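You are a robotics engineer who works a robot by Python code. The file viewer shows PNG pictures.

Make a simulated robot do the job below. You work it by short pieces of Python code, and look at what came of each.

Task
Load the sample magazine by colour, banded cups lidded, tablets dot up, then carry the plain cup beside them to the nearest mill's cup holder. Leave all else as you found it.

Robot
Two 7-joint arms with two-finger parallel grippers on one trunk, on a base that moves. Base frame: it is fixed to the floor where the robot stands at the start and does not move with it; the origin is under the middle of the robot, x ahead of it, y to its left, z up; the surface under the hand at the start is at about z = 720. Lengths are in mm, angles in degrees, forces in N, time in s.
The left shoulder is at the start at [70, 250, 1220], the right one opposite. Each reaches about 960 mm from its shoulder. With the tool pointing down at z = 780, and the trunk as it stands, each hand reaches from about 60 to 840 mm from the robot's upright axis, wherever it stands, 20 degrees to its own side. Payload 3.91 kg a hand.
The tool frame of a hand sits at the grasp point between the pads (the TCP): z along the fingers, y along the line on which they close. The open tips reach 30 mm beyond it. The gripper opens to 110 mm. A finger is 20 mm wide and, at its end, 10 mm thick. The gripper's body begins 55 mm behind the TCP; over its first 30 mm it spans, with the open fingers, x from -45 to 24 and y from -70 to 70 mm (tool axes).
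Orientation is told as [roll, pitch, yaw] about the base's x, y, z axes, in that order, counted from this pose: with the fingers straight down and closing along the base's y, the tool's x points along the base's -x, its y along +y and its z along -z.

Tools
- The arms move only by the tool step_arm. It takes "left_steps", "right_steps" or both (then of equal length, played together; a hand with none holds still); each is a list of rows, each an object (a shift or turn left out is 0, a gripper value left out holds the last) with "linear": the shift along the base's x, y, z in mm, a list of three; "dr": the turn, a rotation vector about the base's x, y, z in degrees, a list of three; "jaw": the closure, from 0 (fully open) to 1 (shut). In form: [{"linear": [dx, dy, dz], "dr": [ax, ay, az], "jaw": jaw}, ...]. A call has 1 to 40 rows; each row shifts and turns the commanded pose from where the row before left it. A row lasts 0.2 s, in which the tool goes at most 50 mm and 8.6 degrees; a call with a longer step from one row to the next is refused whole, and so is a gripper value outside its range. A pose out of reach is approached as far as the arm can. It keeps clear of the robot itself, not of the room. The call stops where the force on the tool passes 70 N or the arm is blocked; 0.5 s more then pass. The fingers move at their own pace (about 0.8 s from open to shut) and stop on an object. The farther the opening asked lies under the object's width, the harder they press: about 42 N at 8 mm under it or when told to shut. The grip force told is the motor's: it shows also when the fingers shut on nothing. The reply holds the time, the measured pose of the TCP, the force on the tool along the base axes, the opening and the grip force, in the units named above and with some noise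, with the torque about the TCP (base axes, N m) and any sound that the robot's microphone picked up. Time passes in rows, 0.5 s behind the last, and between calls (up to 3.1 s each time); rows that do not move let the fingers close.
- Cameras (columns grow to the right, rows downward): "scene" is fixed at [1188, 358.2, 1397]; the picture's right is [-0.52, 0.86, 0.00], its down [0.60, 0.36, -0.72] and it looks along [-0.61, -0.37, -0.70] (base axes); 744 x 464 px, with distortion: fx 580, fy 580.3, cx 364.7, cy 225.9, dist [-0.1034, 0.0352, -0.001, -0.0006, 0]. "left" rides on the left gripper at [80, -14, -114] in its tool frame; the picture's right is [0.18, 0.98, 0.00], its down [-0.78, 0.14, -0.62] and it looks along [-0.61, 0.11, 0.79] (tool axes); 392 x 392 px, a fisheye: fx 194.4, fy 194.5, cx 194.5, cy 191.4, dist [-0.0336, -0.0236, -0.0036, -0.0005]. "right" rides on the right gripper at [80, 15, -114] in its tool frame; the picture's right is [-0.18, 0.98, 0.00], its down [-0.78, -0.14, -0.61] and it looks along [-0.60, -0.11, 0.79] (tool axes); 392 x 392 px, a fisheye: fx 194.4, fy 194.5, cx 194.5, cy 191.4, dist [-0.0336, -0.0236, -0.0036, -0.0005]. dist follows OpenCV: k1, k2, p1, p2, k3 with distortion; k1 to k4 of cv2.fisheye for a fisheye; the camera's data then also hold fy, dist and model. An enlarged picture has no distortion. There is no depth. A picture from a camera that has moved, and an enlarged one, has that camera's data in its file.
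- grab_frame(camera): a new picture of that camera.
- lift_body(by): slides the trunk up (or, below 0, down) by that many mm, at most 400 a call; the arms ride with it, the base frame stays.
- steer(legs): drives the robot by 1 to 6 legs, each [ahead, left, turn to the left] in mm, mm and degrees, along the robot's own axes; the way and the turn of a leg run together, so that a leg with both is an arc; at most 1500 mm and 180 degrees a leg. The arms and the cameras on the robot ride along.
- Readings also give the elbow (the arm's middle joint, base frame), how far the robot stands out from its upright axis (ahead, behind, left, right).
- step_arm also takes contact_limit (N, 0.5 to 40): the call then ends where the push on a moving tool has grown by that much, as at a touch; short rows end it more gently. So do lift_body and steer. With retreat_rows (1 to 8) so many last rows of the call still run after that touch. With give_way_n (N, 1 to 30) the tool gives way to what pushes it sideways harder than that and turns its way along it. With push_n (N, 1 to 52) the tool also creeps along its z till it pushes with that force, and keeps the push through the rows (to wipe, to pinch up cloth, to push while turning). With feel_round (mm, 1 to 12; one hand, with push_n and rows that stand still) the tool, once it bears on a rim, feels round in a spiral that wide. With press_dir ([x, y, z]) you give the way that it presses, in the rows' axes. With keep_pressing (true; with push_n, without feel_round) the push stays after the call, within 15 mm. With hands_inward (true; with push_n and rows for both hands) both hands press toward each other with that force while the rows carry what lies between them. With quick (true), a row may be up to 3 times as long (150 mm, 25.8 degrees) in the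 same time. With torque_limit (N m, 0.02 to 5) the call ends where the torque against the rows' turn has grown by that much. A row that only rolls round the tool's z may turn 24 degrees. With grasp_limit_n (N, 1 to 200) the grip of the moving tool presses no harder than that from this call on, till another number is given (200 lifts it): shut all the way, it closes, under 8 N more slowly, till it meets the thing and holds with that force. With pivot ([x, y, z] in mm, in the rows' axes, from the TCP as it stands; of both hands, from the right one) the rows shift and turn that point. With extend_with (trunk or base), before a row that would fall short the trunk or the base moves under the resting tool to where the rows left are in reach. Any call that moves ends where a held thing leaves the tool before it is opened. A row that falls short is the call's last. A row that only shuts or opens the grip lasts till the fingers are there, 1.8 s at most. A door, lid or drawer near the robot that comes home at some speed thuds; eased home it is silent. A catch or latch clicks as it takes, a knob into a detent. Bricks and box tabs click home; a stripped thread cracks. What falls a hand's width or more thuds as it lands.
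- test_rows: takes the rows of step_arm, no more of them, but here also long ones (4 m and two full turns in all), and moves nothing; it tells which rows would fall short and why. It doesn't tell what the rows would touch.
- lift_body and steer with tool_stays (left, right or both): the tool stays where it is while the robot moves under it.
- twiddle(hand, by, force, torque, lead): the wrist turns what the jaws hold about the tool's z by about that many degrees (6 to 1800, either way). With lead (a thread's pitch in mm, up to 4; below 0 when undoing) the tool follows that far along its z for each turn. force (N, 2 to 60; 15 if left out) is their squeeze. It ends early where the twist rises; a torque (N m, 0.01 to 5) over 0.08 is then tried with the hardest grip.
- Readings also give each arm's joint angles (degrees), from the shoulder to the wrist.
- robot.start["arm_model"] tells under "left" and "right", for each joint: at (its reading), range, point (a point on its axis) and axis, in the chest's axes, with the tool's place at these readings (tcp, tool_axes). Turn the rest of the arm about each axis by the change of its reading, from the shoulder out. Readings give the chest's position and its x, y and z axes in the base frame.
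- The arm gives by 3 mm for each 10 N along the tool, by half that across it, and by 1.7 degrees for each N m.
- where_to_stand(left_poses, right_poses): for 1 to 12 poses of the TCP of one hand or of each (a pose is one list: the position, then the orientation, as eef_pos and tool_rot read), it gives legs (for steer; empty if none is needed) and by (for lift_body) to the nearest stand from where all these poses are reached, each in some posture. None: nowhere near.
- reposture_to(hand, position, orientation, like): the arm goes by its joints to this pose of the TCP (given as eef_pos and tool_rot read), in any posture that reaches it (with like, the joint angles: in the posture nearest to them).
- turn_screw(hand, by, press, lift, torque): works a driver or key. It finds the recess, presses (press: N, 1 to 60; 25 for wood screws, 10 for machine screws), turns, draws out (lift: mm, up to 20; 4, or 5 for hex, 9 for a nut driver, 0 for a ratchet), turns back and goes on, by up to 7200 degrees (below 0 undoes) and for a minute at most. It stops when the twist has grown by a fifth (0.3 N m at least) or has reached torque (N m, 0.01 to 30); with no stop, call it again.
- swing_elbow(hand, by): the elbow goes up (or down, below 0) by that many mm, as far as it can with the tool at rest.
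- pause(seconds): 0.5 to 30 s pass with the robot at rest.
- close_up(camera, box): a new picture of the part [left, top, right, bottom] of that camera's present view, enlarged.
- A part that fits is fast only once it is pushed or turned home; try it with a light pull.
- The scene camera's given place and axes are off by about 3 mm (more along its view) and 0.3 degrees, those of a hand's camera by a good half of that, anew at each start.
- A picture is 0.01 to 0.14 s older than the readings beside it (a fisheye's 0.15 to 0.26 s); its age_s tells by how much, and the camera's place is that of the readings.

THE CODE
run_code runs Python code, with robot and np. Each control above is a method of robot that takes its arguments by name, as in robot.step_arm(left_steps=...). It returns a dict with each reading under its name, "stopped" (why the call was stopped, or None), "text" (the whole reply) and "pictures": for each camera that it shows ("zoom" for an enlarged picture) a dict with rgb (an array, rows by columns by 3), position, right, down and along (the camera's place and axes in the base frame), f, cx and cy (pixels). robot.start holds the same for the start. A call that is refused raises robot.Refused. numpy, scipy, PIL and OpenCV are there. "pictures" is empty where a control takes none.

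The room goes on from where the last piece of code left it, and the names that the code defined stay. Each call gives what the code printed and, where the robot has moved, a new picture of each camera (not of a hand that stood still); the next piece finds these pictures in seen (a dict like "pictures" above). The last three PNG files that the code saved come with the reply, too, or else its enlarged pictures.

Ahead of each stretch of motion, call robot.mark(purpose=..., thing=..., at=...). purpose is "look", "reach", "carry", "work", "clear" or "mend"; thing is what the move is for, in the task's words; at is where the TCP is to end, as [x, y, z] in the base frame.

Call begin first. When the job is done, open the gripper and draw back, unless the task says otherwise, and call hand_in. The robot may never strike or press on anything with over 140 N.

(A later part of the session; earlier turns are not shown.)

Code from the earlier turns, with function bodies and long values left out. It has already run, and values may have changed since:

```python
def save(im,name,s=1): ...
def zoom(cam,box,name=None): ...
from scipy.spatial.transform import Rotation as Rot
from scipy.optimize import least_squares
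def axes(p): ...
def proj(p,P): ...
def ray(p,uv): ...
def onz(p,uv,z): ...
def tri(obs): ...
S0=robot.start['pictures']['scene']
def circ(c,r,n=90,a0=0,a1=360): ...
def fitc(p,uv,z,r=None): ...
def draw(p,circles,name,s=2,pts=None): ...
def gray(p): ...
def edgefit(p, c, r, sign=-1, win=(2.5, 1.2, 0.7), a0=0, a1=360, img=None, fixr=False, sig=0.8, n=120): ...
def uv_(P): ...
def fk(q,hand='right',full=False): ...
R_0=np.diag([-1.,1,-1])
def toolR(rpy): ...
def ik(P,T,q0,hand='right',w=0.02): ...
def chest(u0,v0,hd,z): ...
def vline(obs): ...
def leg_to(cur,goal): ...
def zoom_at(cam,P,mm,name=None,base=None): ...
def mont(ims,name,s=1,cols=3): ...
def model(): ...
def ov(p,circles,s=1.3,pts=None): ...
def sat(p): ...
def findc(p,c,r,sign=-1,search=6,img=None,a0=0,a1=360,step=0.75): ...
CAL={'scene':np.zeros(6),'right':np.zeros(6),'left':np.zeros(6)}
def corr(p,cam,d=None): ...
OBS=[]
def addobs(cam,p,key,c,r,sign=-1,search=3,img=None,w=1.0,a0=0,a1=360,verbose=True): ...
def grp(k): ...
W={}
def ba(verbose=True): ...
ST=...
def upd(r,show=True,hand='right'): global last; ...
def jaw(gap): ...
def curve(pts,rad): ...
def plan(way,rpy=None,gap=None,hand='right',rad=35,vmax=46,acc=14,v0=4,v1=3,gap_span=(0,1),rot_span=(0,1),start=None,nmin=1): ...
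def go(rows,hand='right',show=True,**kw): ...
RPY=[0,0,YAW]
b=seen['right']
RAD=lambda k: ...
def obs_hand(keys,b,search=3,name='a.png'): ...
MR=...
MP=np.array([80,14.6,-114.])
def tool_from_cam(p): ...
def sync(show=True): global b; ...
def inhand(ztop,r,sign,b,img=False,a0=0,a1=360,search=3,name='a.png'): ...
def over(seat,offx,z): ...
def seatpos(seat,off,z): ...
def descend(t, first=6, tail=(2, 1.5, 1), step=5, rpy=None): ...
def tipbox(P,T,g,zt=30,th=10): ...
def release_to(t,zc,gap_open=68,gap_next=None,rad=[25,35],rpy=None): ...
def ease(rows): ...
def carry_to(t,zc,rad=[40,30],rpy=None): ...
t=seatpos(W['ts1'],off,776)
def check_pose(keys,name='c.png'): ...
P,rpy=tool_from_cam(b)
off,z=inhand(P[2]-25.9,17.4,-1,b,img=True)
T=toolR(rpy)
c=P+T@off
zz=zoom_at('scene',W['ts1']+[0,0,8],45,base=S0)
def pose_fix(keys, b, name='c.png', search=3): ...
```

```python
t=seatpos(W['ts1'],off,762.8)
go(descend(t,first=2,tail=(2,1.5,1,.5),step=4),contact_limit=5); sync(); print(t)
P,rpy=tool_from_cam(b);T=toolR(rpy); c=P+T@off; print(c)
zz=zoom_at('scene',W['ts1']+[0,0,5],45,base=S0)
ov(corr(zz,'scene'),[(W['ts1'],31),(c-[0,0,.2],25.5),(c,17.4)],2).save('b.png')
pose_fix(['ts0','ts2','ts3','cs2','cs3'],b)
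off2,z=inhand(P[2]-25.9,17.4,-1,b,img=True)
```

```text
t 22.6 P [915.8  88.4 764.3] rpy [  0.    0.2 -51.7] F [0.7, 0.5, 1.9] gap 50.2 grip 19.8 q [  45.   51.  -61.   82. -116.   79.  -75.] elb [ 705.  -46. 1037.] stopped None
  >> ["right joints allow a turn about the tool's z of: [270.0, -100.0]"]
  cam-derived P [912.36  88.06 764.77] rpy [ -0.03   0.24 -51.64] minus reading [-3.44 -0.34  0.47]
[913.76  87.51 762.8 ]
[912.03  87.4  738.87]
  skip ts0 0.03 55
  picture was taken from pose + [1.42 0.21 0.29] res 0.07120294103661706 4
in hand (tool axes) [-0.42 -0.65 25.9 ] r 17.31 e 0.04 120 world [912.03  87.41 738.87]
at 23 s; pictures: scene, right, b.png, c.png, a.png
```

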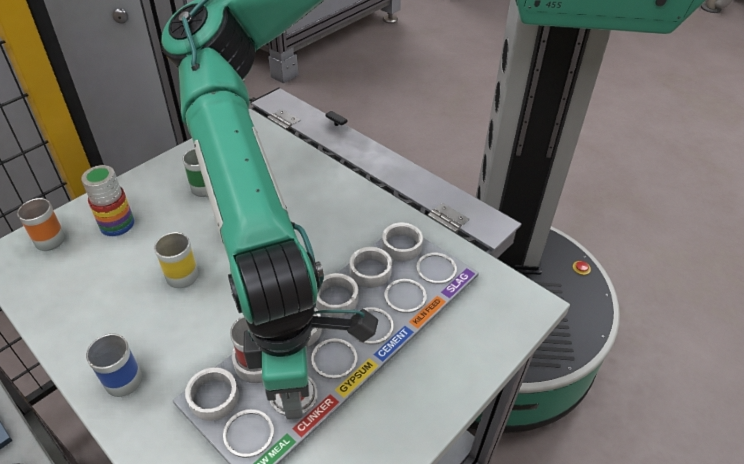

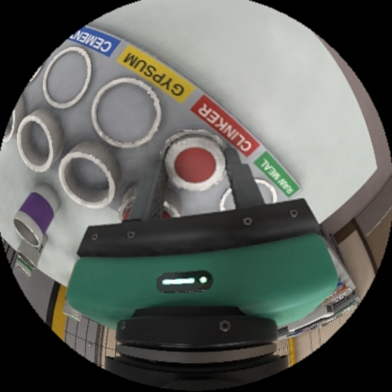

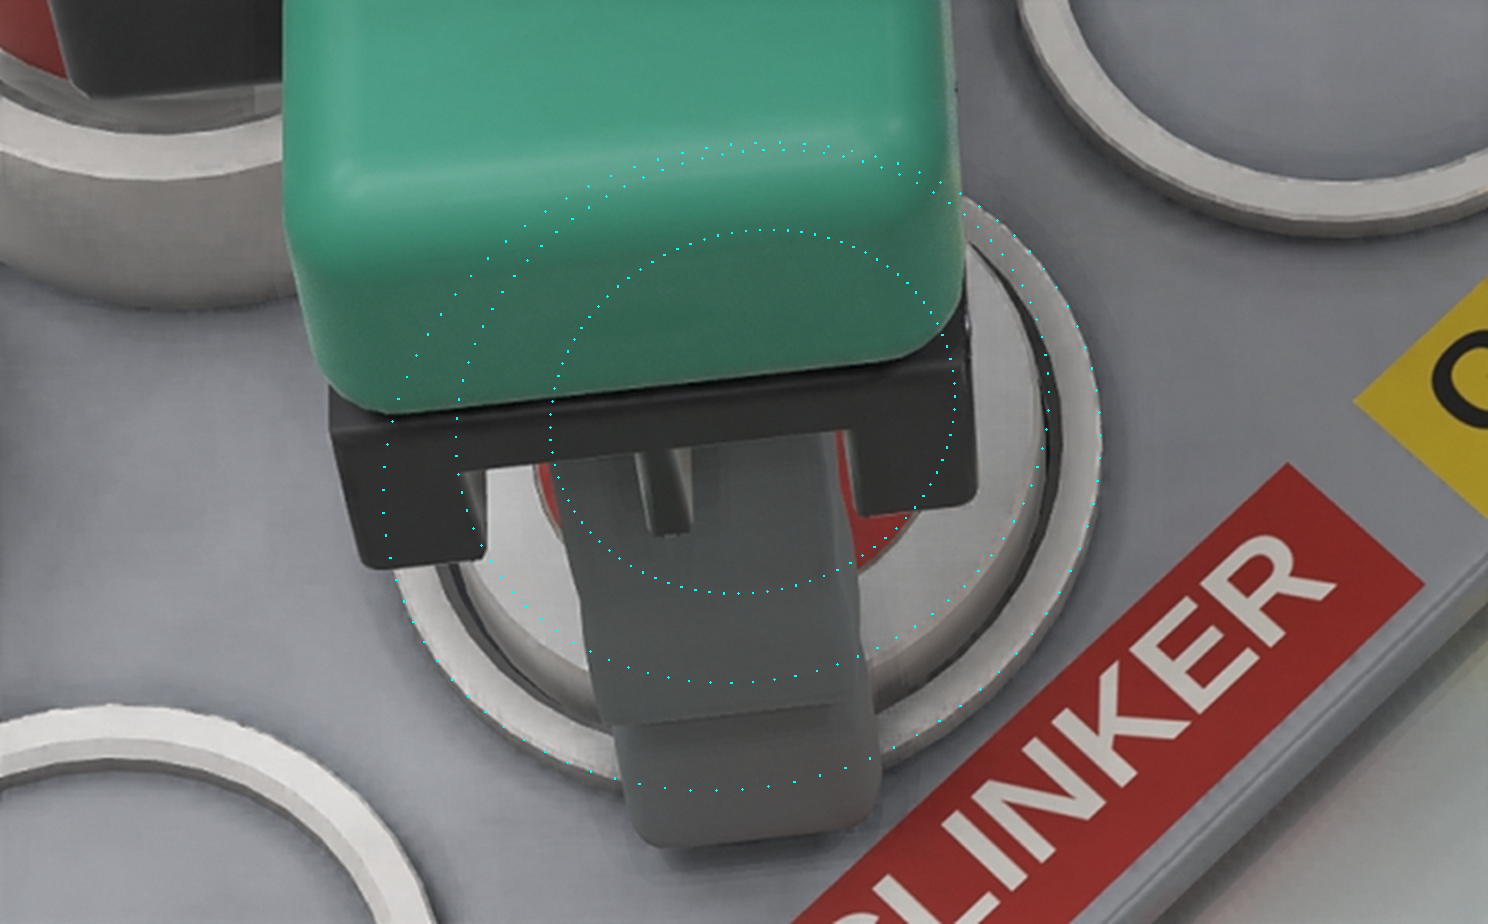

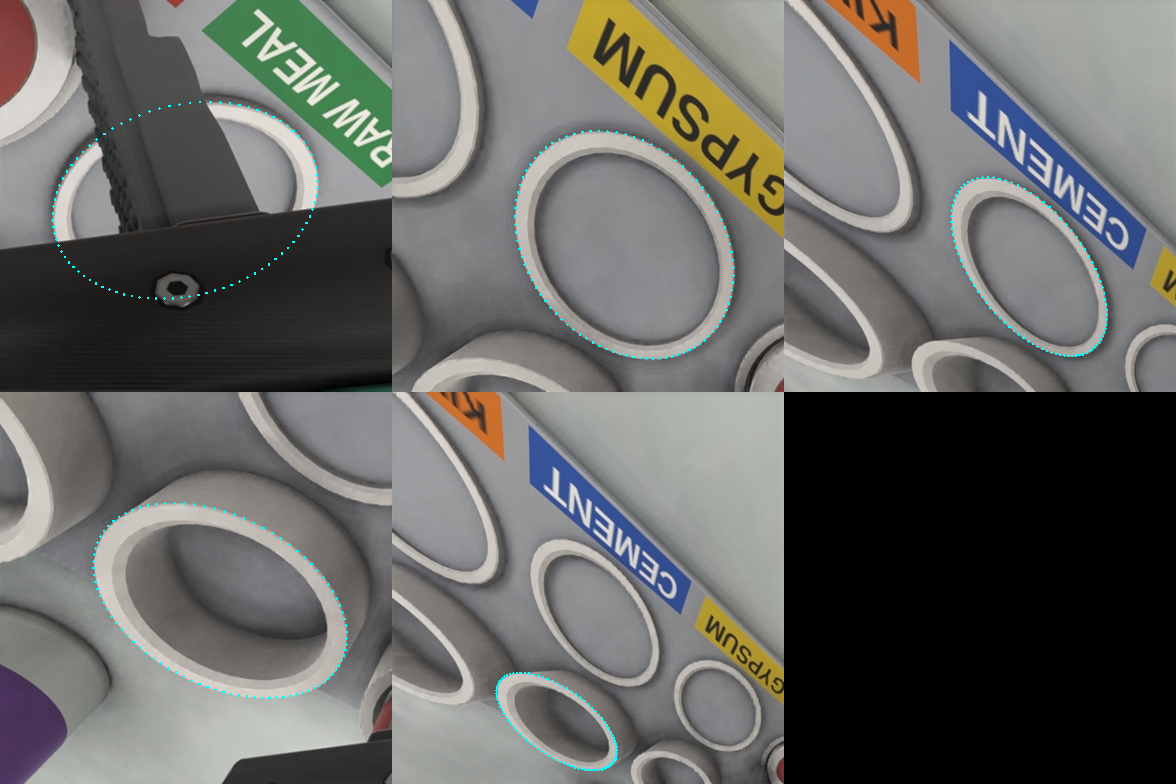

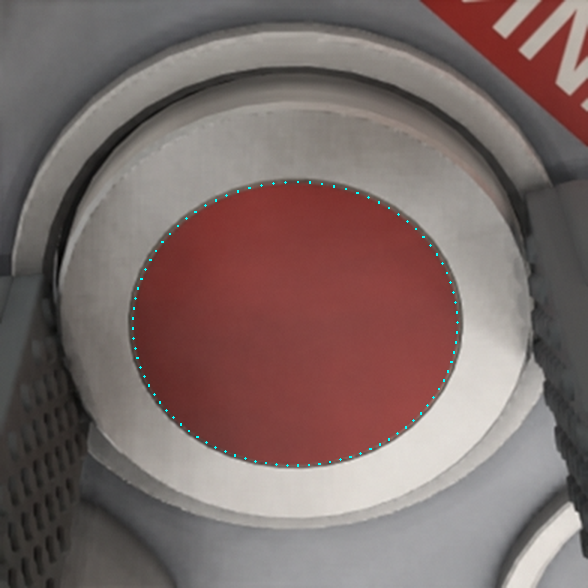

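```python
def go(rows,hand='right',show=True,**kw):
    pred=ST[hand]['P']+np.sum([r_.get('linear',[0,0,0]) for r_ in rows],0)
    Rp=toolR(ST[hand]['rpy'])
    for r_ in rows: Rp=Rot.from_rotvec(np.radians(r_.get('dr',[0,0,0]))).as_matrix()@Rp
    r=upd(robot.step_arm(**{hand+'_steps':rows},**kw),show,hand)
    ST[hand]['pred']=None if r['stopped'] else (pred,Rot.from_matrix(Rp@R_0.T).as_euler('xyz',degrees=True)); return r
def sync(show=True):
    global b,PC
    b=robot.grab_frame(camera='right')['pictures']['right']; P,rpy=tool_from_cam(b); PC=(P,rpy); s=ST['right']
    Ps=[P,np.array(last['right_eef_pos'])]; Rs=[rpy,np.array(last['right_tool_rot'])]
    if s.get('pred') is not None and np.linalg.norm(s['pred'][0]-np.mean(Ps,0))<4: Ps.append(s['pred'][0]); Rs+= [s['pred'][1]]*2
    s['P']=np.mean(Ps,0); s['rpy']=np.mean(Rs,0)
    if show: print('  est',s['P'],s['rpy'],'| cam',Ps[0]-s['P'],'read',Ps[1]-s['P'],'pred',Ps[2]-s['P'] if len(Ps)>2 else None)
    return b
def rel(p):
    # picture re-posed on the present best estimate of the tool pose
    s=ST['right']; T=toolR(s['rpy']); q=dict(p); q['position']=s['P']+T@MP; q['right'],q['down'],q['along']=MR@T.T
    return corr(q,'right')
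def circle3d(q,c,r,sign,img=None,search=3,r0=None,a0=0,a1=360):
    # place of a level circle of known radius: slide along the sight line till the radius fits
    cc,rr,e,n=findc(q,c,r if r0 is None else r0,sign,search,img,a0,a1)
    X=q['position']+(cc-q['position'])*r/rr
    return X,cc,rr,e,n
ST['right']['P']=np.array([913.78,88.27,765.06]); ST['right']['rpy']=np.array([0,0.1,-51.85])
c=W['stacktop']; t=np.array([c[0],c[1],868])
rows=ease(release_to(t,872,gap_open=62,gap_next=70,rad=[45,20])); print(robot.test_rows(right_steps=rows)['text'],len(rows))
robot.mark(purpose='reach',thing='green tablet',at=[float(c[0]),float(c[1]),852.])
go(rows); sync();
```

```text
every row is in reach 18
t 27.5 P [ 809.6 -366.   865.1] rpy [  0.1   0.1 -51.7] F [0.4, 0.4, -0.7] gap 70.2 grip 0.0 q [  28.  104.  -71.   88.  -72.   50. -123.] elb [ 590. -261. 1288.] stopped None
  >> ["right joints allow a turn about the tool's z of: [360.0, -50.0]"]
  est [ 809.83 -366.33  866.05] [  0.05   0.07 -51.84] | cam [ 0.49 -0.71 -1.  ] read [-0.23  0.33 -0.95] pred [-0.26  0.38  1.95]
at 28 s; pictures: scene, right
```

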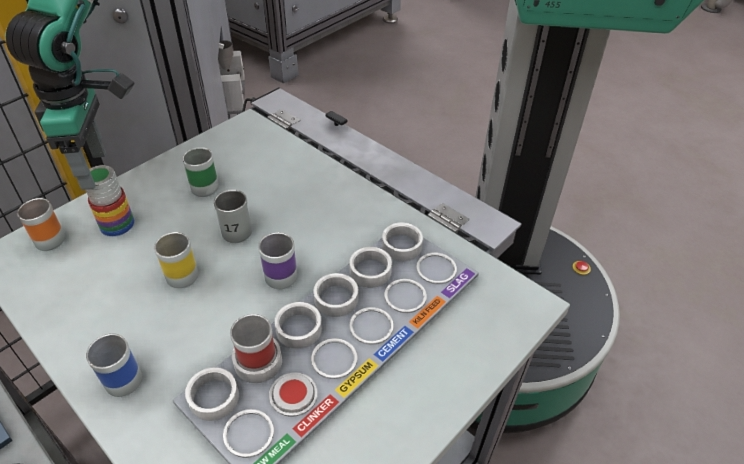

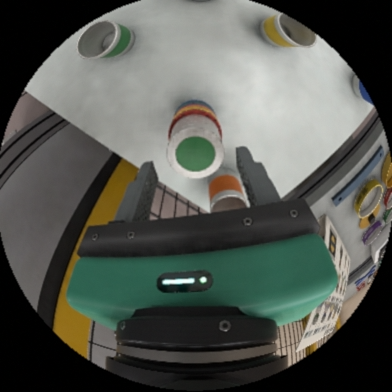

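```python
def see_dot(c,name='a.png',search=4):
    z=zoom_at('right',c,34,base=b); q=rel(z)
    X,cc,rr,e,n=circle3d(q,c,17.35,-1,sat(z),search); ov(q,[(X,17.35),(X-[0,0,.2],25.4)],1.5).save(name)
    print('  dot at',X,'r',rr,'e',e,n,'colour',z['rgb'][tuple(proj(q,X)[0].astype(int)[::-1])],'from TCP',X-ST['right']['P']); return X
X=see_dot(W['stacktop'])
def check_tab(i,name='b.png'):
    c=W['ts%d'%i]+[0,0,6.7]; z=zoom_at('scene',c,45,base=S0); q=corr(z,'scene')
    Xs,cc,rr,e,n=circle3d(q,c,17.35,-1,sat(z)); print('  tablet',i,'off seat',(cc-c)[:2],'r',rr,e,n)
    ov(q,[(cc,rr),(W['ts%d'%i],31)],1.5).save(name)
check_tab(1)
obs_hand(['stacktop','cup_green','cup_yellow'],b,search=4,name='c.png')
```

```text
dot at [ 807.96 -363.15  827.54] r 17.52 e 0.01 120 colour [ 70 111  77] from TCP [ -1.87   3.18 -38.51]
  tablet 1 off seat [0.62 0.96] r 17.47 0.0 120
right stacktop d [-1.07  1.95] r 17.38 e 0.0 120 
right cup_green d [-1.58  1.25] r 23.7 e 0.05 120 
right cup_yellow d [-2.18  0.56] r 23.62 e 0.04 120
at 28 s; pictures: a.png, b.png, c.png
```

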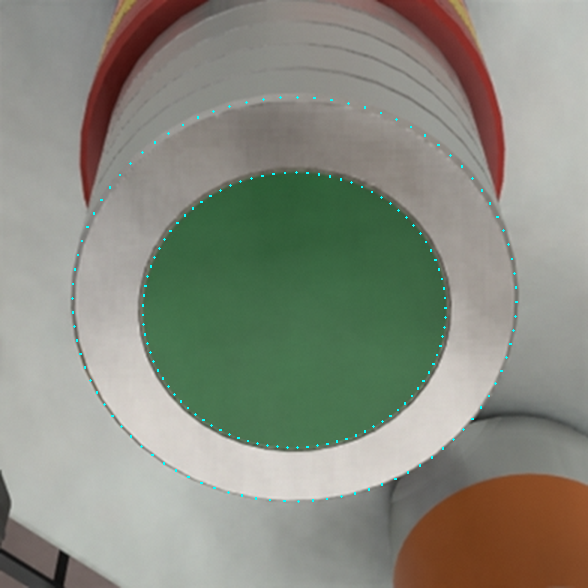

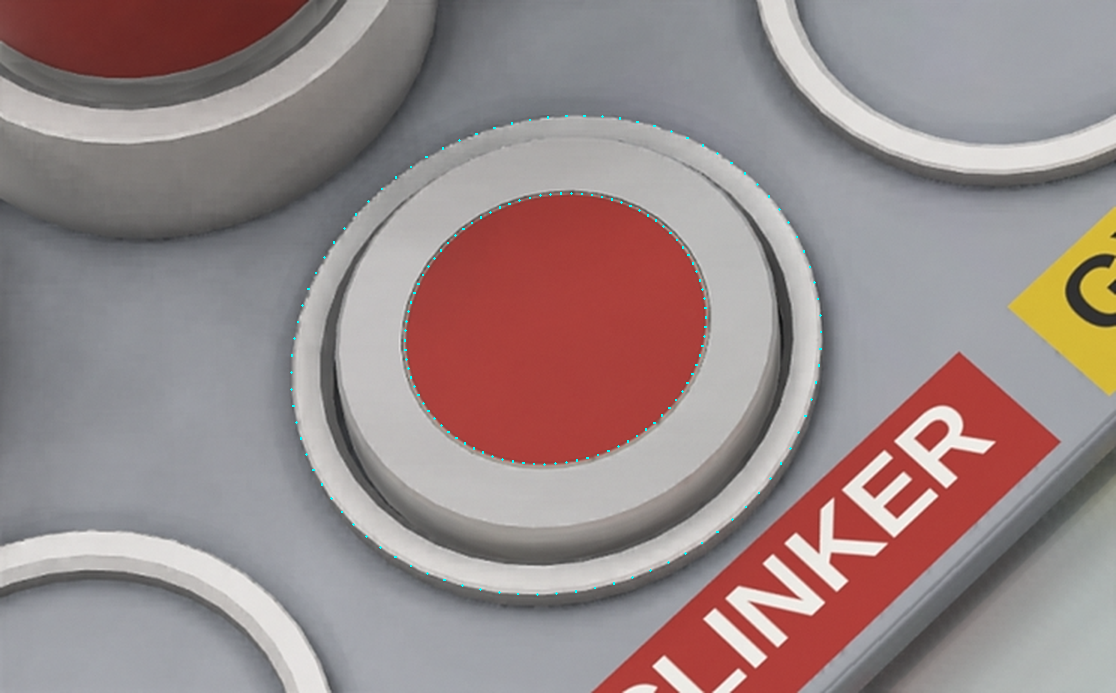

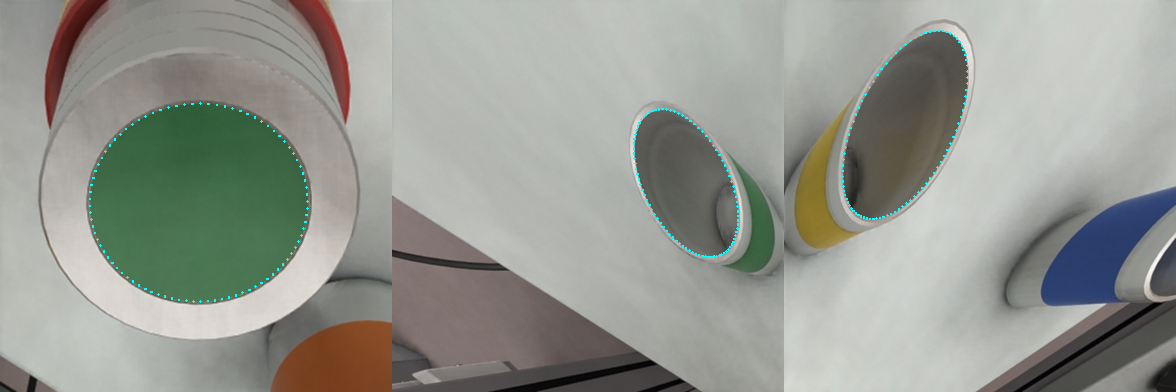

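```python
import inspect
DOT=17.38
def see_dot(c,name='a.png',search=4):
    z=zoom_at('right',c,34,base=b); q=rel(z)
    X,cc,rr,e,n=circle3d(q,c,DOT,-1,sat(z),search); ov(q,[(X,DOT),(X-[0,0,.2],25.4)],1.5).save(name)
    o=toolR(ST['right']['rpy']).T@(X-ST['right']['P'])
    print('  dot at',X,'r',rr,'e',e,n,'colour',z['rgb'][tuple(proj(q,X)[0].astype(int)[::-1])],'in tool',o); return X,o
YC=-0.55   # the pads' middle in the calibrated camera frame
X,o=see_dot(W['stacktop']+[-1,2,1])
t=seatpos(X,[0,YC],X[2]+25.5)
go(descend(t,first=4,tail=(2,1),step=5)+[{'jaw':1.0}],grasp_limit_n=22); sync(); print(t)
X,off=see_dot(X)
zz=zoom_at('scene',X,45,'b.png',base=S0)
```

```text
dot at [ 808.03 -363.36  827.05] r 17.38 e 0.0 120 colour [ 72 113  78] in tool [ 3.41  0.39 39.01]
t 29.9 P [ 807.6 -361.2  852.9] rpy [  0.1   0.1 -52. ] F [0.0, -0.7, 0.7] gap 50.3 grip 18.9 q [  28.  103.  -71.   88.  -73.   48. -121.] elb [ 590. -259. 1281.] stopped None
  >> ["right joints allow a turn about the tool's z of: [360.0, -50.0]"]
  est [ 807.94 -362.22  852.66] [  0.03   0.02 -52.  ] | cam [-0.18 -0.22 -0.12] read [-0.34  1.02  0.24] pred [ 0.52 -0.8  -0.12]
[ 808.46 -363.02  852.55]
  dot at [ 808.58 -364.26  825.99] r 17.25 e 0.02 120 colour [ 71 106  76] in tool [-2.   -0.77 26.67]
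at 30 s; pictures: scene, right, a.png, b.png
```

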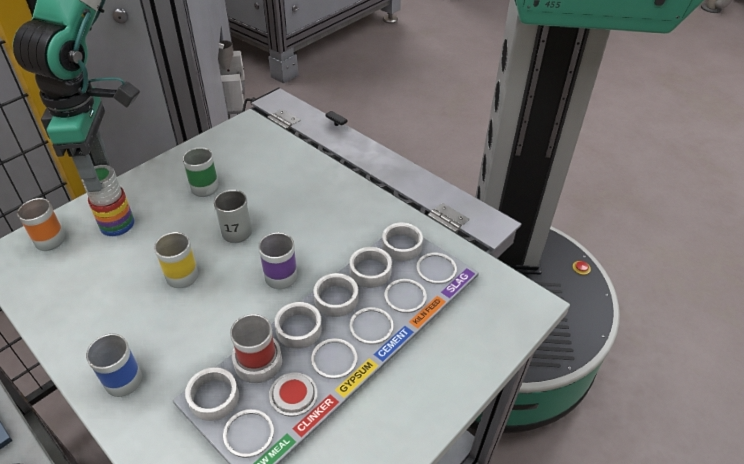

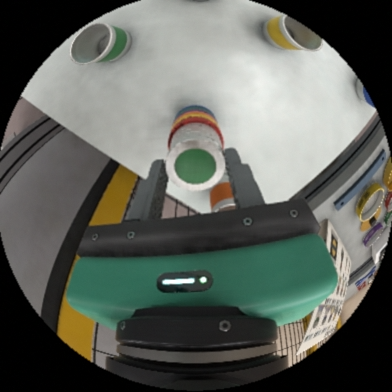

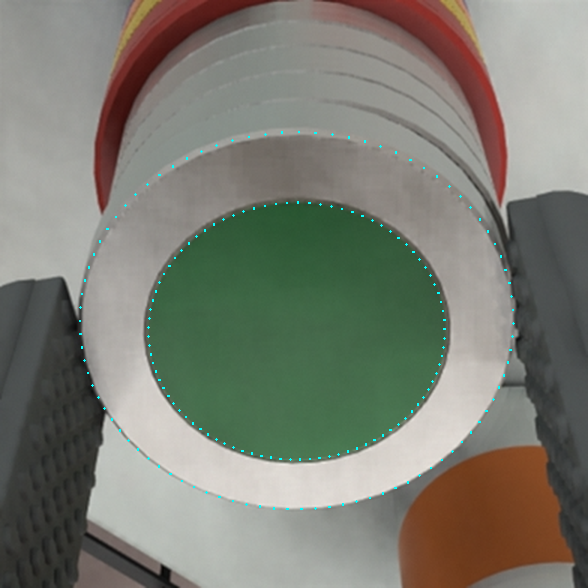

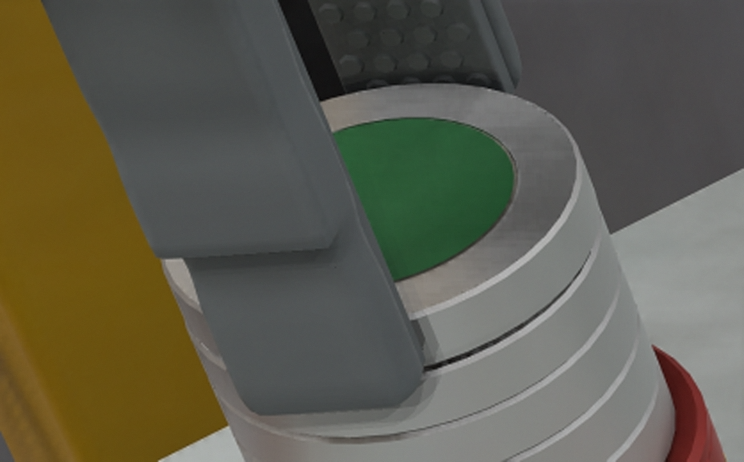

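```python
def carry_to(t,z1,z2=None,rad=[35,45],rpy=None):
    P=ST['right']['P']; z2=z1 if z2 is None else z2
    return ease(plan([[P[0],P[1],z1],[t[0],t[1],z2],t],RPY if rpy is None else rpy,rad=rad,rot_span=(0.1,0.9),acc=12))
off=np.array([-1.7,-0.7,26.1])
t=seatpos(W['ts0'],off,777)
robot.mark(purpose='carry',thing='green tablet',at=[float(t[0]),float(t[1]),764.])
go(carry_to(t,885,850,rad=[25,55])); sync(); print(t)
def pose_fix(keys,name='c.png',search=3,apply=True):
    rays=[];ims=[]
    for k in keys:
        z=zoom_at('right',W[k],RAD(k)+14,base=b); q=rel(z)
        cc,rr,e,n=findc(q,W[k],RAD(k),+1 if k[:4]=='cup_' else -1,search); ims.append(ov(q,[(cc,rr)],1))
        if e<0.15 and n>50 and abs(rr-RAD(k))<0.9: rays.append((W[k],(cc-q['position'])/np.linalg.norm(cc-q['position'])))
        else: print('  skip',k,rr,e,n)
    mont(ims,name); o=q['position']
    s=least_squares(lambda d:np.r_[np.ravel([np.cross(w-o-d,v) for w,v in rays])/0.15,d/1.2],np.zeros(3),loss='soft_l1')
    print('  pose +',s.x,'res',round(np.abs(s.fun[:-3]).max()*0.15,2),len(rays))
    if apply: ST['right']['P']=ST['right']['P']+s.x
    return s.x
pose_fix(['ts0','ts2','ts3','cs2','cs3'],apply=False)
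X,o=see_dot(ST['right']['P']+toolR(ST['right']['rpy'])@off)
zz=zoom_at('scene',[808,-364,815],45,'b.png',base=S0)
```

```text
t 33.6 P [986.4  73.7 777.1] rpy [  0.1   0.  -52. ] F [0.4, 0.2, -1.1] gap 50.3 grip 18.5 q [  51.   46.  -60.   68. -114.   80.  -86.] elb [ 720.  -10. 1045.] stopped None
  >> ["right joints allow a turn about the tool's z of: [280.0, -80.0]"]
  est [986.04  73.51 777.13] [  0.07  -0.02 -51.97] | cam [ 0.08 -0.28  0.16] read [ 0.36  0.19 -0.03] pred [-0.44  0.09 -0.13]
[985.6  73.6 777. ]
  pose + [1.79 1.31 0.76] res 0.11 5
  dot at [986.67  71.59 750.63] r 17.33 e 0.0 120 colour [ 77 114  83] in tool [-1.89 -0.71 26.51]
at 34 s; pictures: scene, right, c.png, a.png, b.png
```

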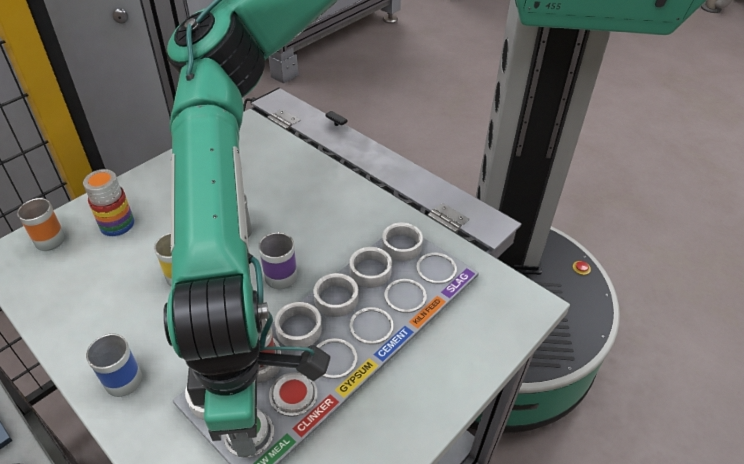

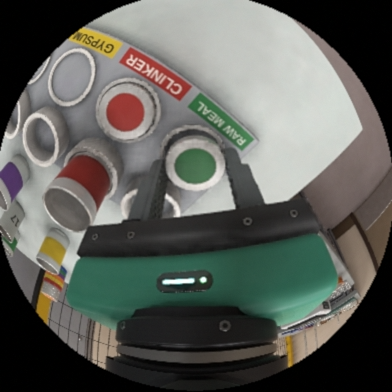

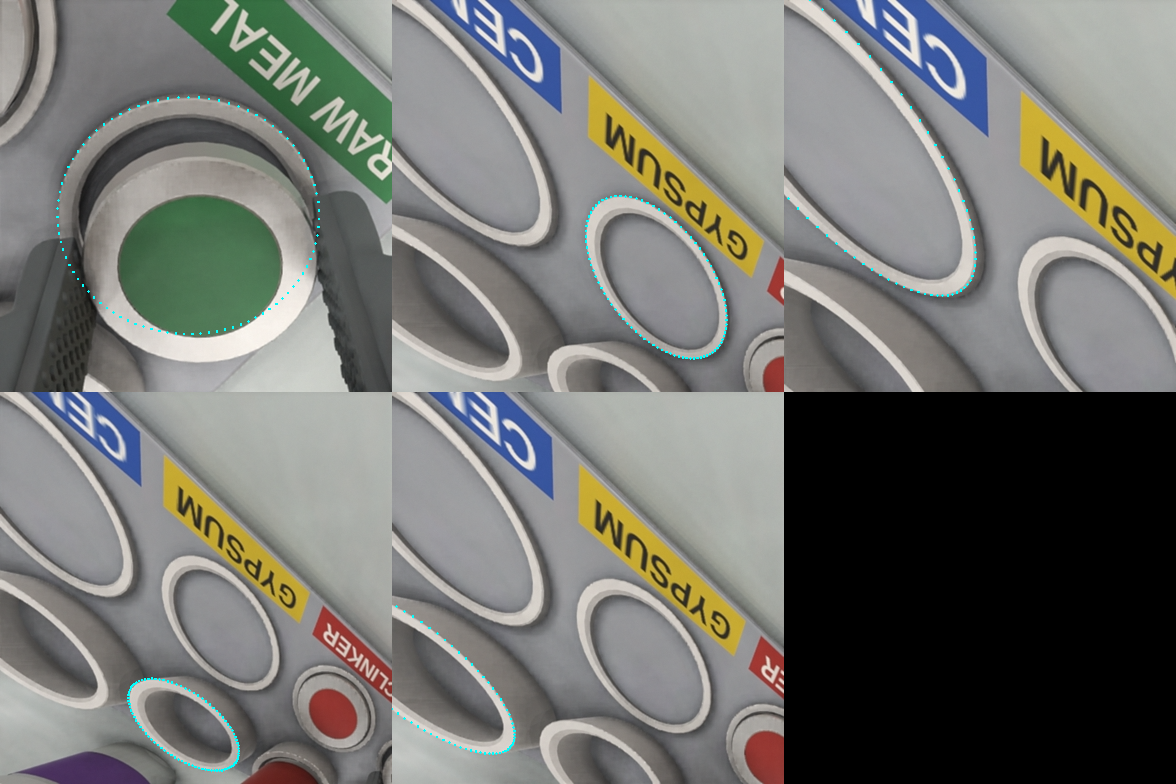

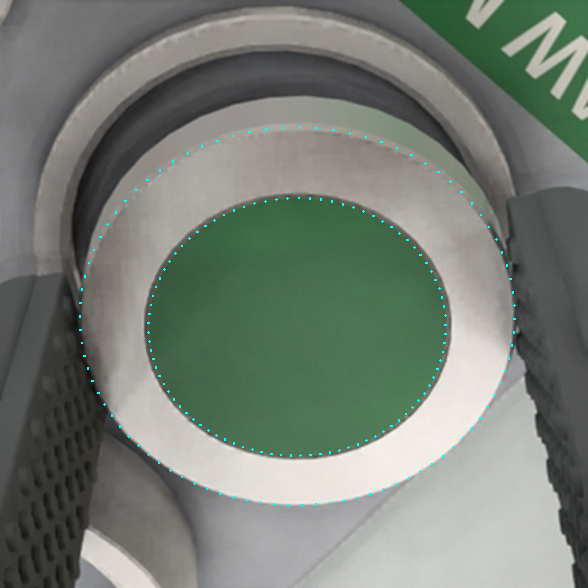

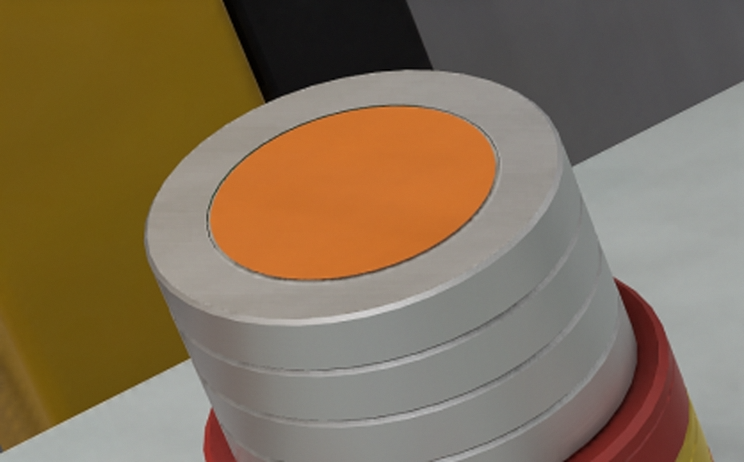

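```python
d=np.array([1.79,1.31,0.76])
zz=zoom_at('scene',W['ts0']+[0,0,8],45,base=S0); q=corr(zz,'scene')
a=ov(q,[(W['ts0'],31),(X-[0,0,.2],25.4),(X,17.4)],1.2); c_=ov(q,[(W['ts0'],31),(X+d-[0,0,.2],25.4),(X+d,17.4)],1.2); mont([a,c_],'b.png',cols=2)
```

```text
at 34 s; pictures: b.png
```

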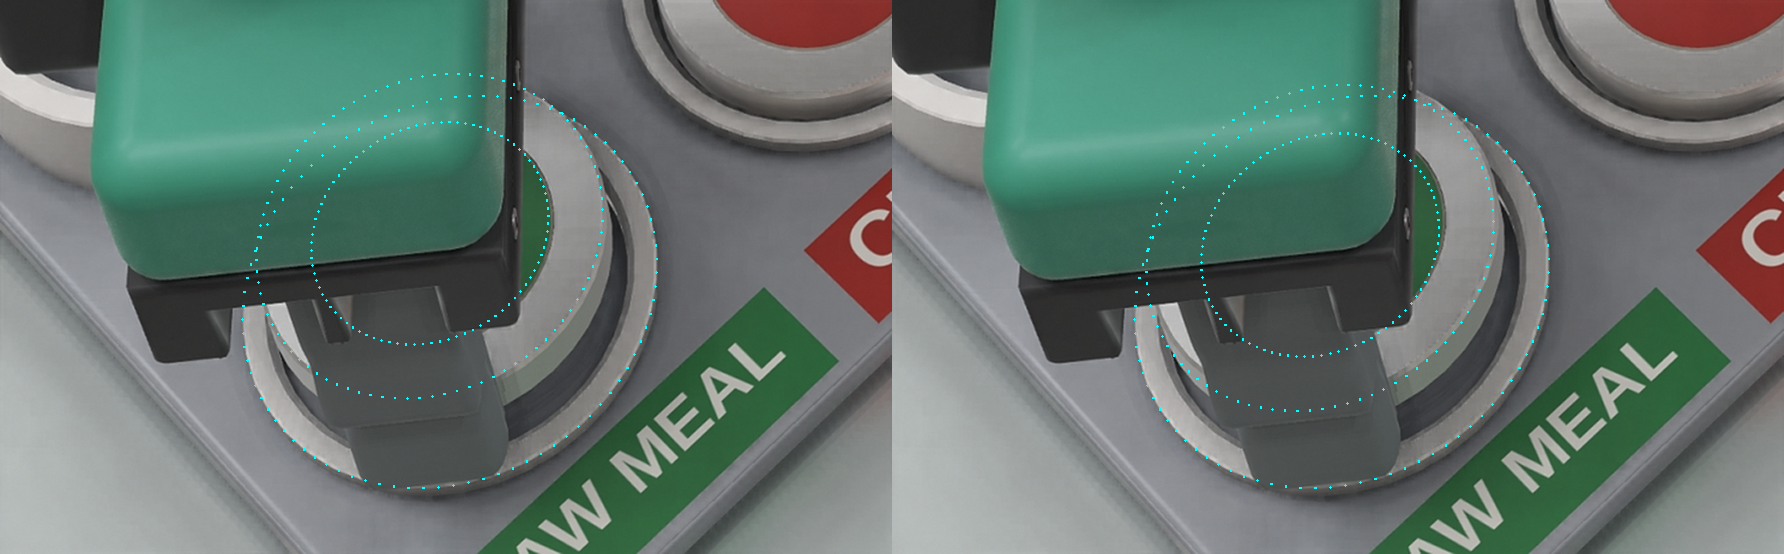

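```python
off=o.copy()
t=seatpos(W['ts0'],off,738.9+off[2]-1.3)
go(descend(t,first=2,tail=(2,1.5,1,.5),step=4),contact_limit=5); sync(); print(t)
pose_fix(['ts0','ts2','cs2'],apply=False)
X,o=see_dot(ST['right']['P']+toolR(ST['right']['rpy'])@off)
zz=zoom_at('scene',W['ts0']+[0,0,5],45,base=S0); ov(corr(zz,'scene'),[(W['ts0'],31),(X,17.4)],1.5).save('b.png')
```

```text
t 35.2 P [984.4  73.1 763.8] rpy [  0.1   0.  -52. ] F [-0.1, 0.1, -1.0] gap 50.3 grip 18.3 q [  50.   46.  -60.   67. -115.   79.  -86.] elb [ 717.  -10. 1036.] stopped None
  >> ["right joints allow a turn about the tool's z of: [280.0, -80.0]"]
  est [984.28  73.58 764.05] [  0.05  -0.03 -52.  ] | cam [-1.34  0.31  0.2 ] read [ 0.12 -0.48 -0.25] pred [1.21 0.17 0.05]
[985.49  73.75 764.11]
  pose + [ 1.   -0.57  1.35] res 0.1 3
  dot at [984.88  71.63 737.46] r 17.37 e 0.01 120 colour [ 71 104  76] in tool [-1.89 -0.74 26.59]
at 35 s; pictures: scene, right, c.png, a.png, b.png
```

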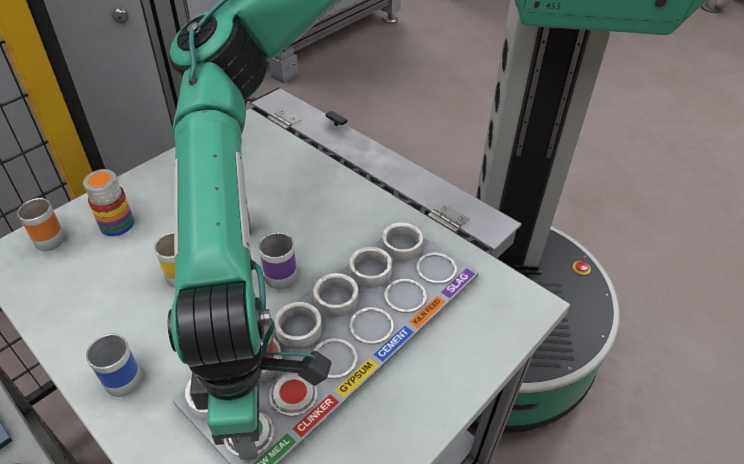

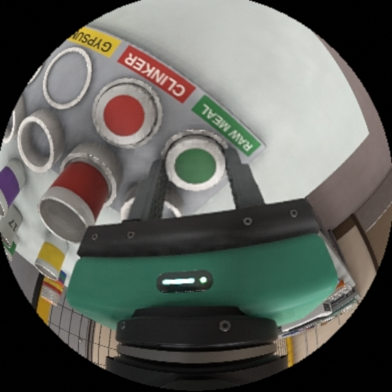

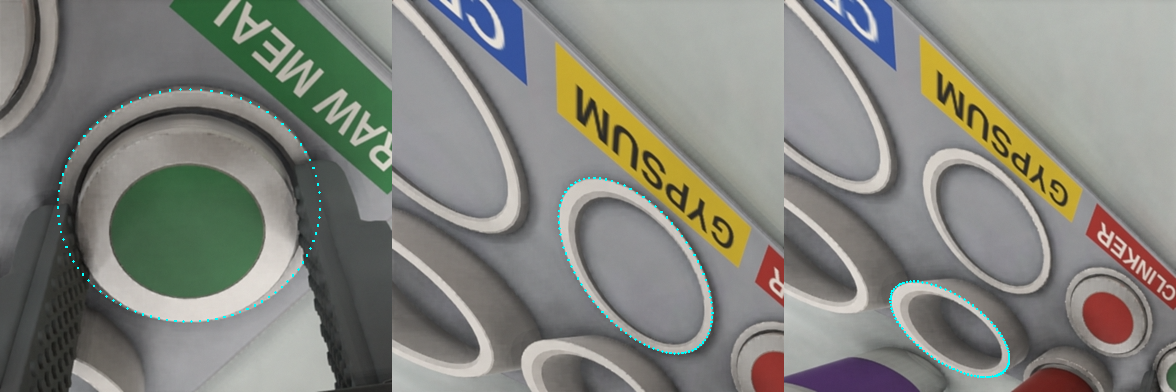

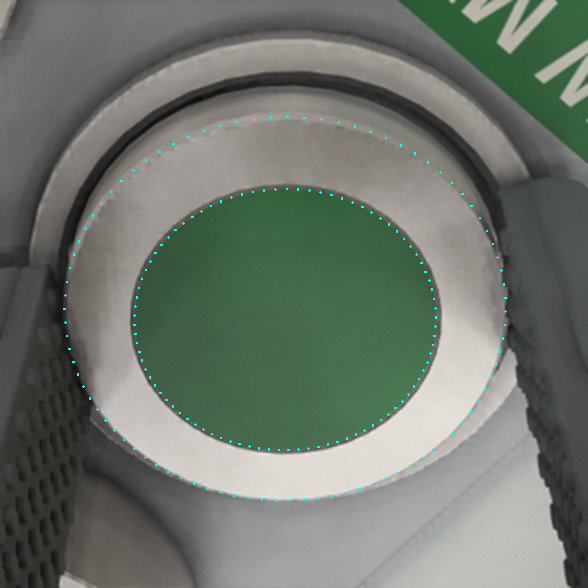

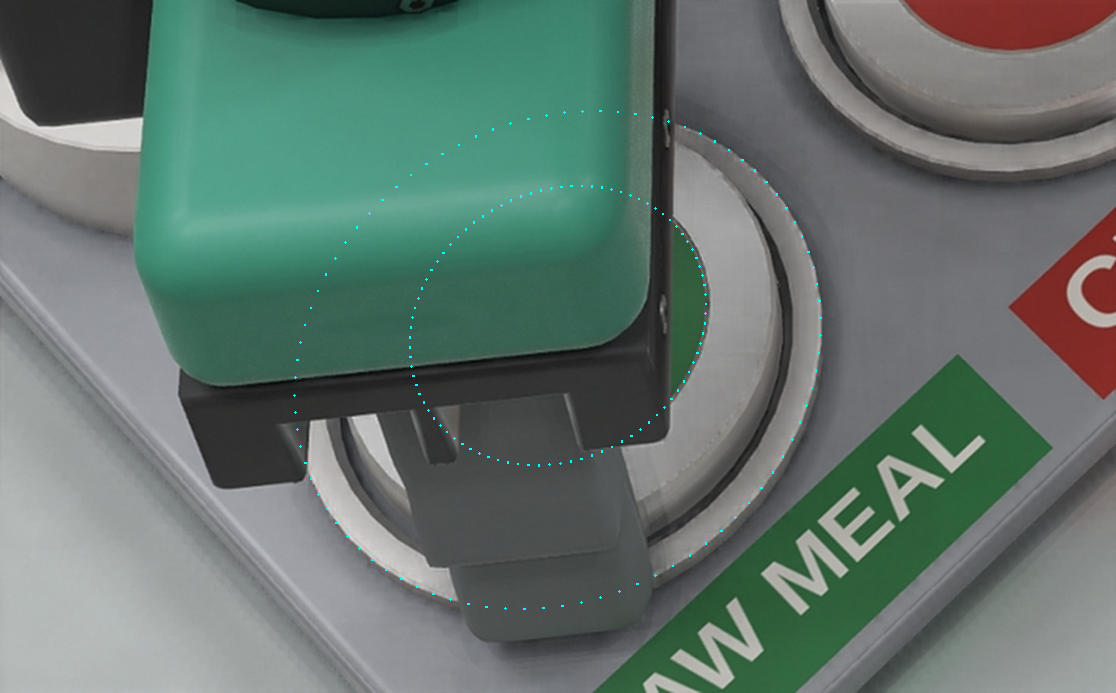

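```python
STILL=[{'linear':[0,0,0]}]
STK=np.array([808.3,-364.0])
def fetch_tab(name,ztop,zc=872):
    t=np.array([*STK,ztop+41]); t=seatpos(t,[0,YC],t[2])
    robot.mark(purpose='reach',thing=name+' tablet',at=[float(t[0]),float(t[1]),float(ztop+25.5)])
    P=ST['right']['P']
    rows=[{'jaw':jaw(62)}]+ease(plan([[P[0],P[1],zc-12],[t[0],t[1],zc+4],t],RPY,rad=[40,18],gap=70,gap_span=(0.35,1),acc=12))+STILL
    go(rows); sync()
    X,o=see_dot(np.array([*STK,ztop])); return X
def grip_tab(X):
    t=seatpos(X,[0,YC],X[2]+25.3)
    go(descend(t,first=4,tail=(2,1),step=5)+[{'jaw':1.0}],grasp_limit_n=22); sync()
    X2,off=see_dot(X); zoom_at('scene',X,45,'b.png',base=S0); return off
X=fetch_tab('orange',817.9); check_tab(0,'c.png')
assert abs(X[2]-817.9)<2.2 and np.linalg.norm(X[:2]-STK)<4
off=grip_tab(X)
```

```text
t 39.6 P [ 809.1 -363.2  860.2] rpy [  0.2  -0.2 -52. ] F [-0.2, -0.6, -0.4] gap 70.3 grip 0.0 q [  28.  104.  -71.   88.  -72.   49. -122.] elb [ 587. -262. 1287.] stopped None
  >> ["right joints allow a turn about the tool's z of: [360.0, -50.0]"]
  est [ 809.19 -364.03  859.8 ] [  0.11  -0.09 -51.99] | cam [ 0.55 -1.19  0.49] read [-0.09  0.83  0.4 ] pred [-0.46  0.37 -0.9 ]
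  dot at [ 808.61 -364.02  817.72] r 17.36 e 0.0 120 colour [213 128  79] in tool [ 0.43 -0.53 42.08]
  tablet 0 off seat [-0.49  0.35] r 17.4 0.0 120
t 42.1 P [ 809.7 -364.4  842.5] rpy [  0.1   0.2 -52.1] F [-0.1, -0.2, 1.3] gap 50.2 grip 18.9 q [  28.  102.  -72.   86.  -72.   48. -122.] elb [ 591. -258. 1278.] stopped None
  >> ["right joints allow a turn about the tool's z of: [360.0, -50.0]"]
  est [ 809.76 -364.33  842.63] [  0.05   0.09 -52.04] | cam [ 0.77 -0.58 -0.27] read [-0.06 -0.07 -0.13] pred [-0.71  0.65  0.39]
  dot at [ 808.67 -363.96  818.28] r 17.45 e 0.0 120 colour [182 108  65] in tool [ 0.93 -0.65 24.35]
at 42 s; pictures: scene, right, c.png, a.png, b.png
```

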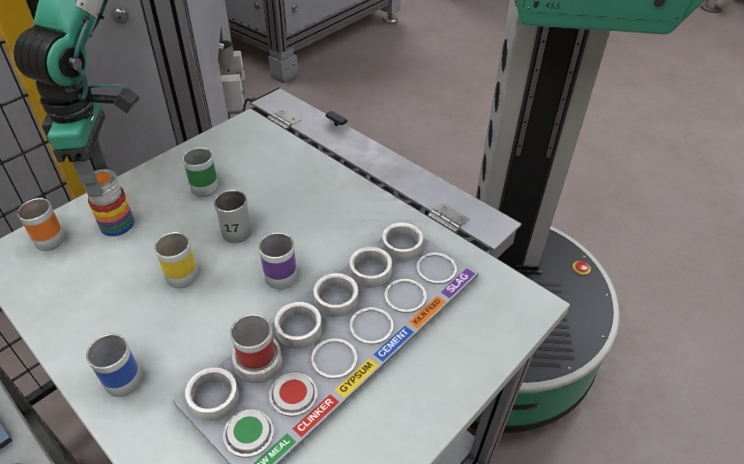

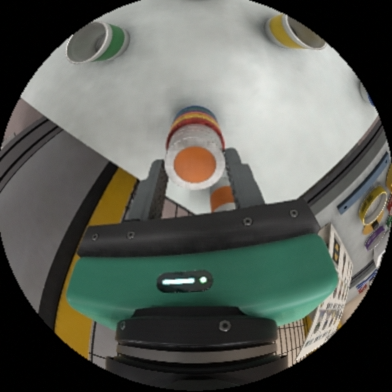

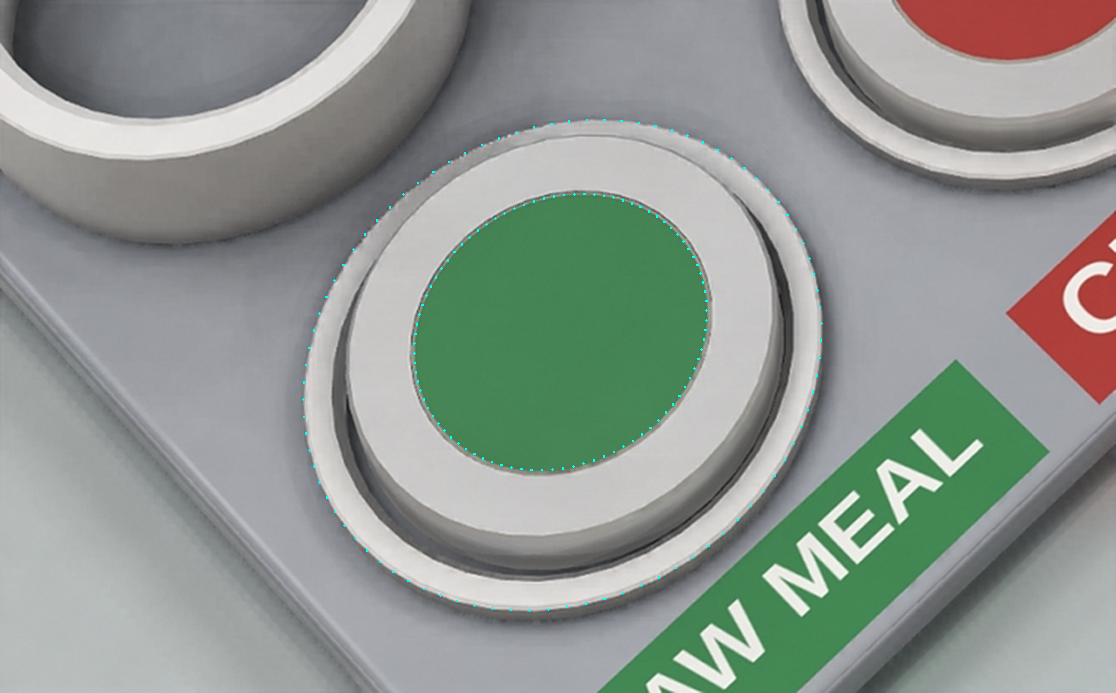

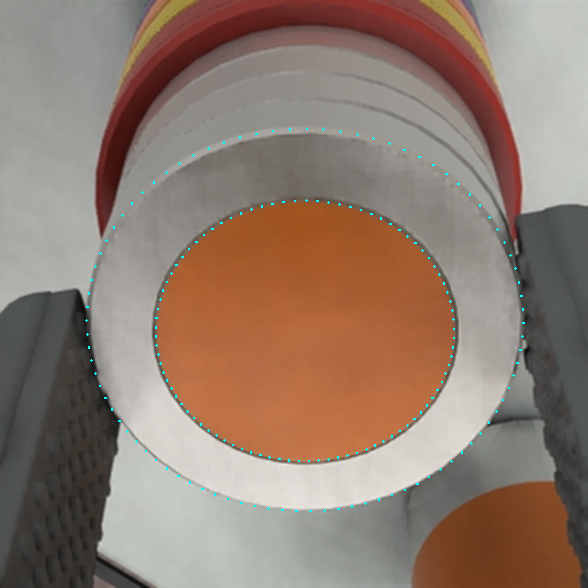

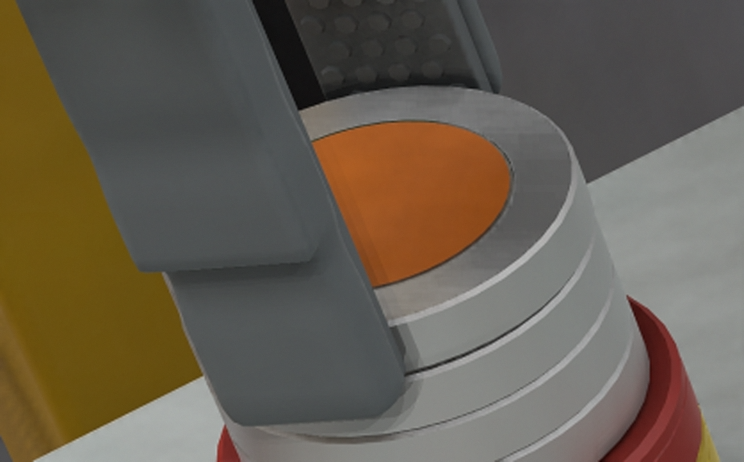

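```python
def carry_tab(name,i,off,z1,z2,keys):
    t=seatpos(W['ts%d'%i],off,738.7+off[2]+12)
    robot.mark(purpose='carry',thing=name+' tablet',at=[float(t[0]),float(t[1]),float(t[2]-12)])
    go(carry_to(t,z1,z2,rad=[25,45])+STILL); sync()
    d=pose_fix(keys,apply=False)
    X,o=see_dot(ST['right']['P']+toolR(ST['right']['rpy'])@off); print('  to seat',W['ts%d'%i][:2]-X[:2])
    zz=zoom_at('scene',W['ts%d'%i]+[0,0,8],45,base=S0); q=corr(zz,'scene')
    mont([ov(q,[(W['ts%d'%i],31),(Y-[0,0,.2],25.4),(Y,17.4)],1.2) for Y in (X,X+d)],'b.png',cols=2)
    return o,d
off,d=carry_tab('orange',4,off,875,832,['ts4','ts5','ts3','cs5'])
```

```text
t 46.6 P [698.3 130.8 774.7] rpy [  0.    0.1 -52.1] F [0.5, 0.6, -0.9] gap 50.2 grip 19.0 q [  33.   55.  -63.  118. -128.   84.  -44.] elb [ 671.  -95. 1015.] stopped None
  >> ["right joints allow a turn about the tool's z of: [260.0, -130.0]"]
  est [697.77 130.8  774.77] [ -0.01   0.05 -52.05] | cam [ 0.28 -0.37 -0.21] read [ 0.53 -0.   -0.07] pred [-0.81  0.37  0.28]
  pose + [-1.08  0.23  2.3 ] res 0.15 4
  dot at [696.63 131.29 750.58] r 17.4 e 0.0 120 colour [176 104  61] in tool [ 1.06 -0.59 24.19]
  to seat [-0.76  0.21]
at 47 s; pictures: scene, right, c.png, a.png, b.png
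```

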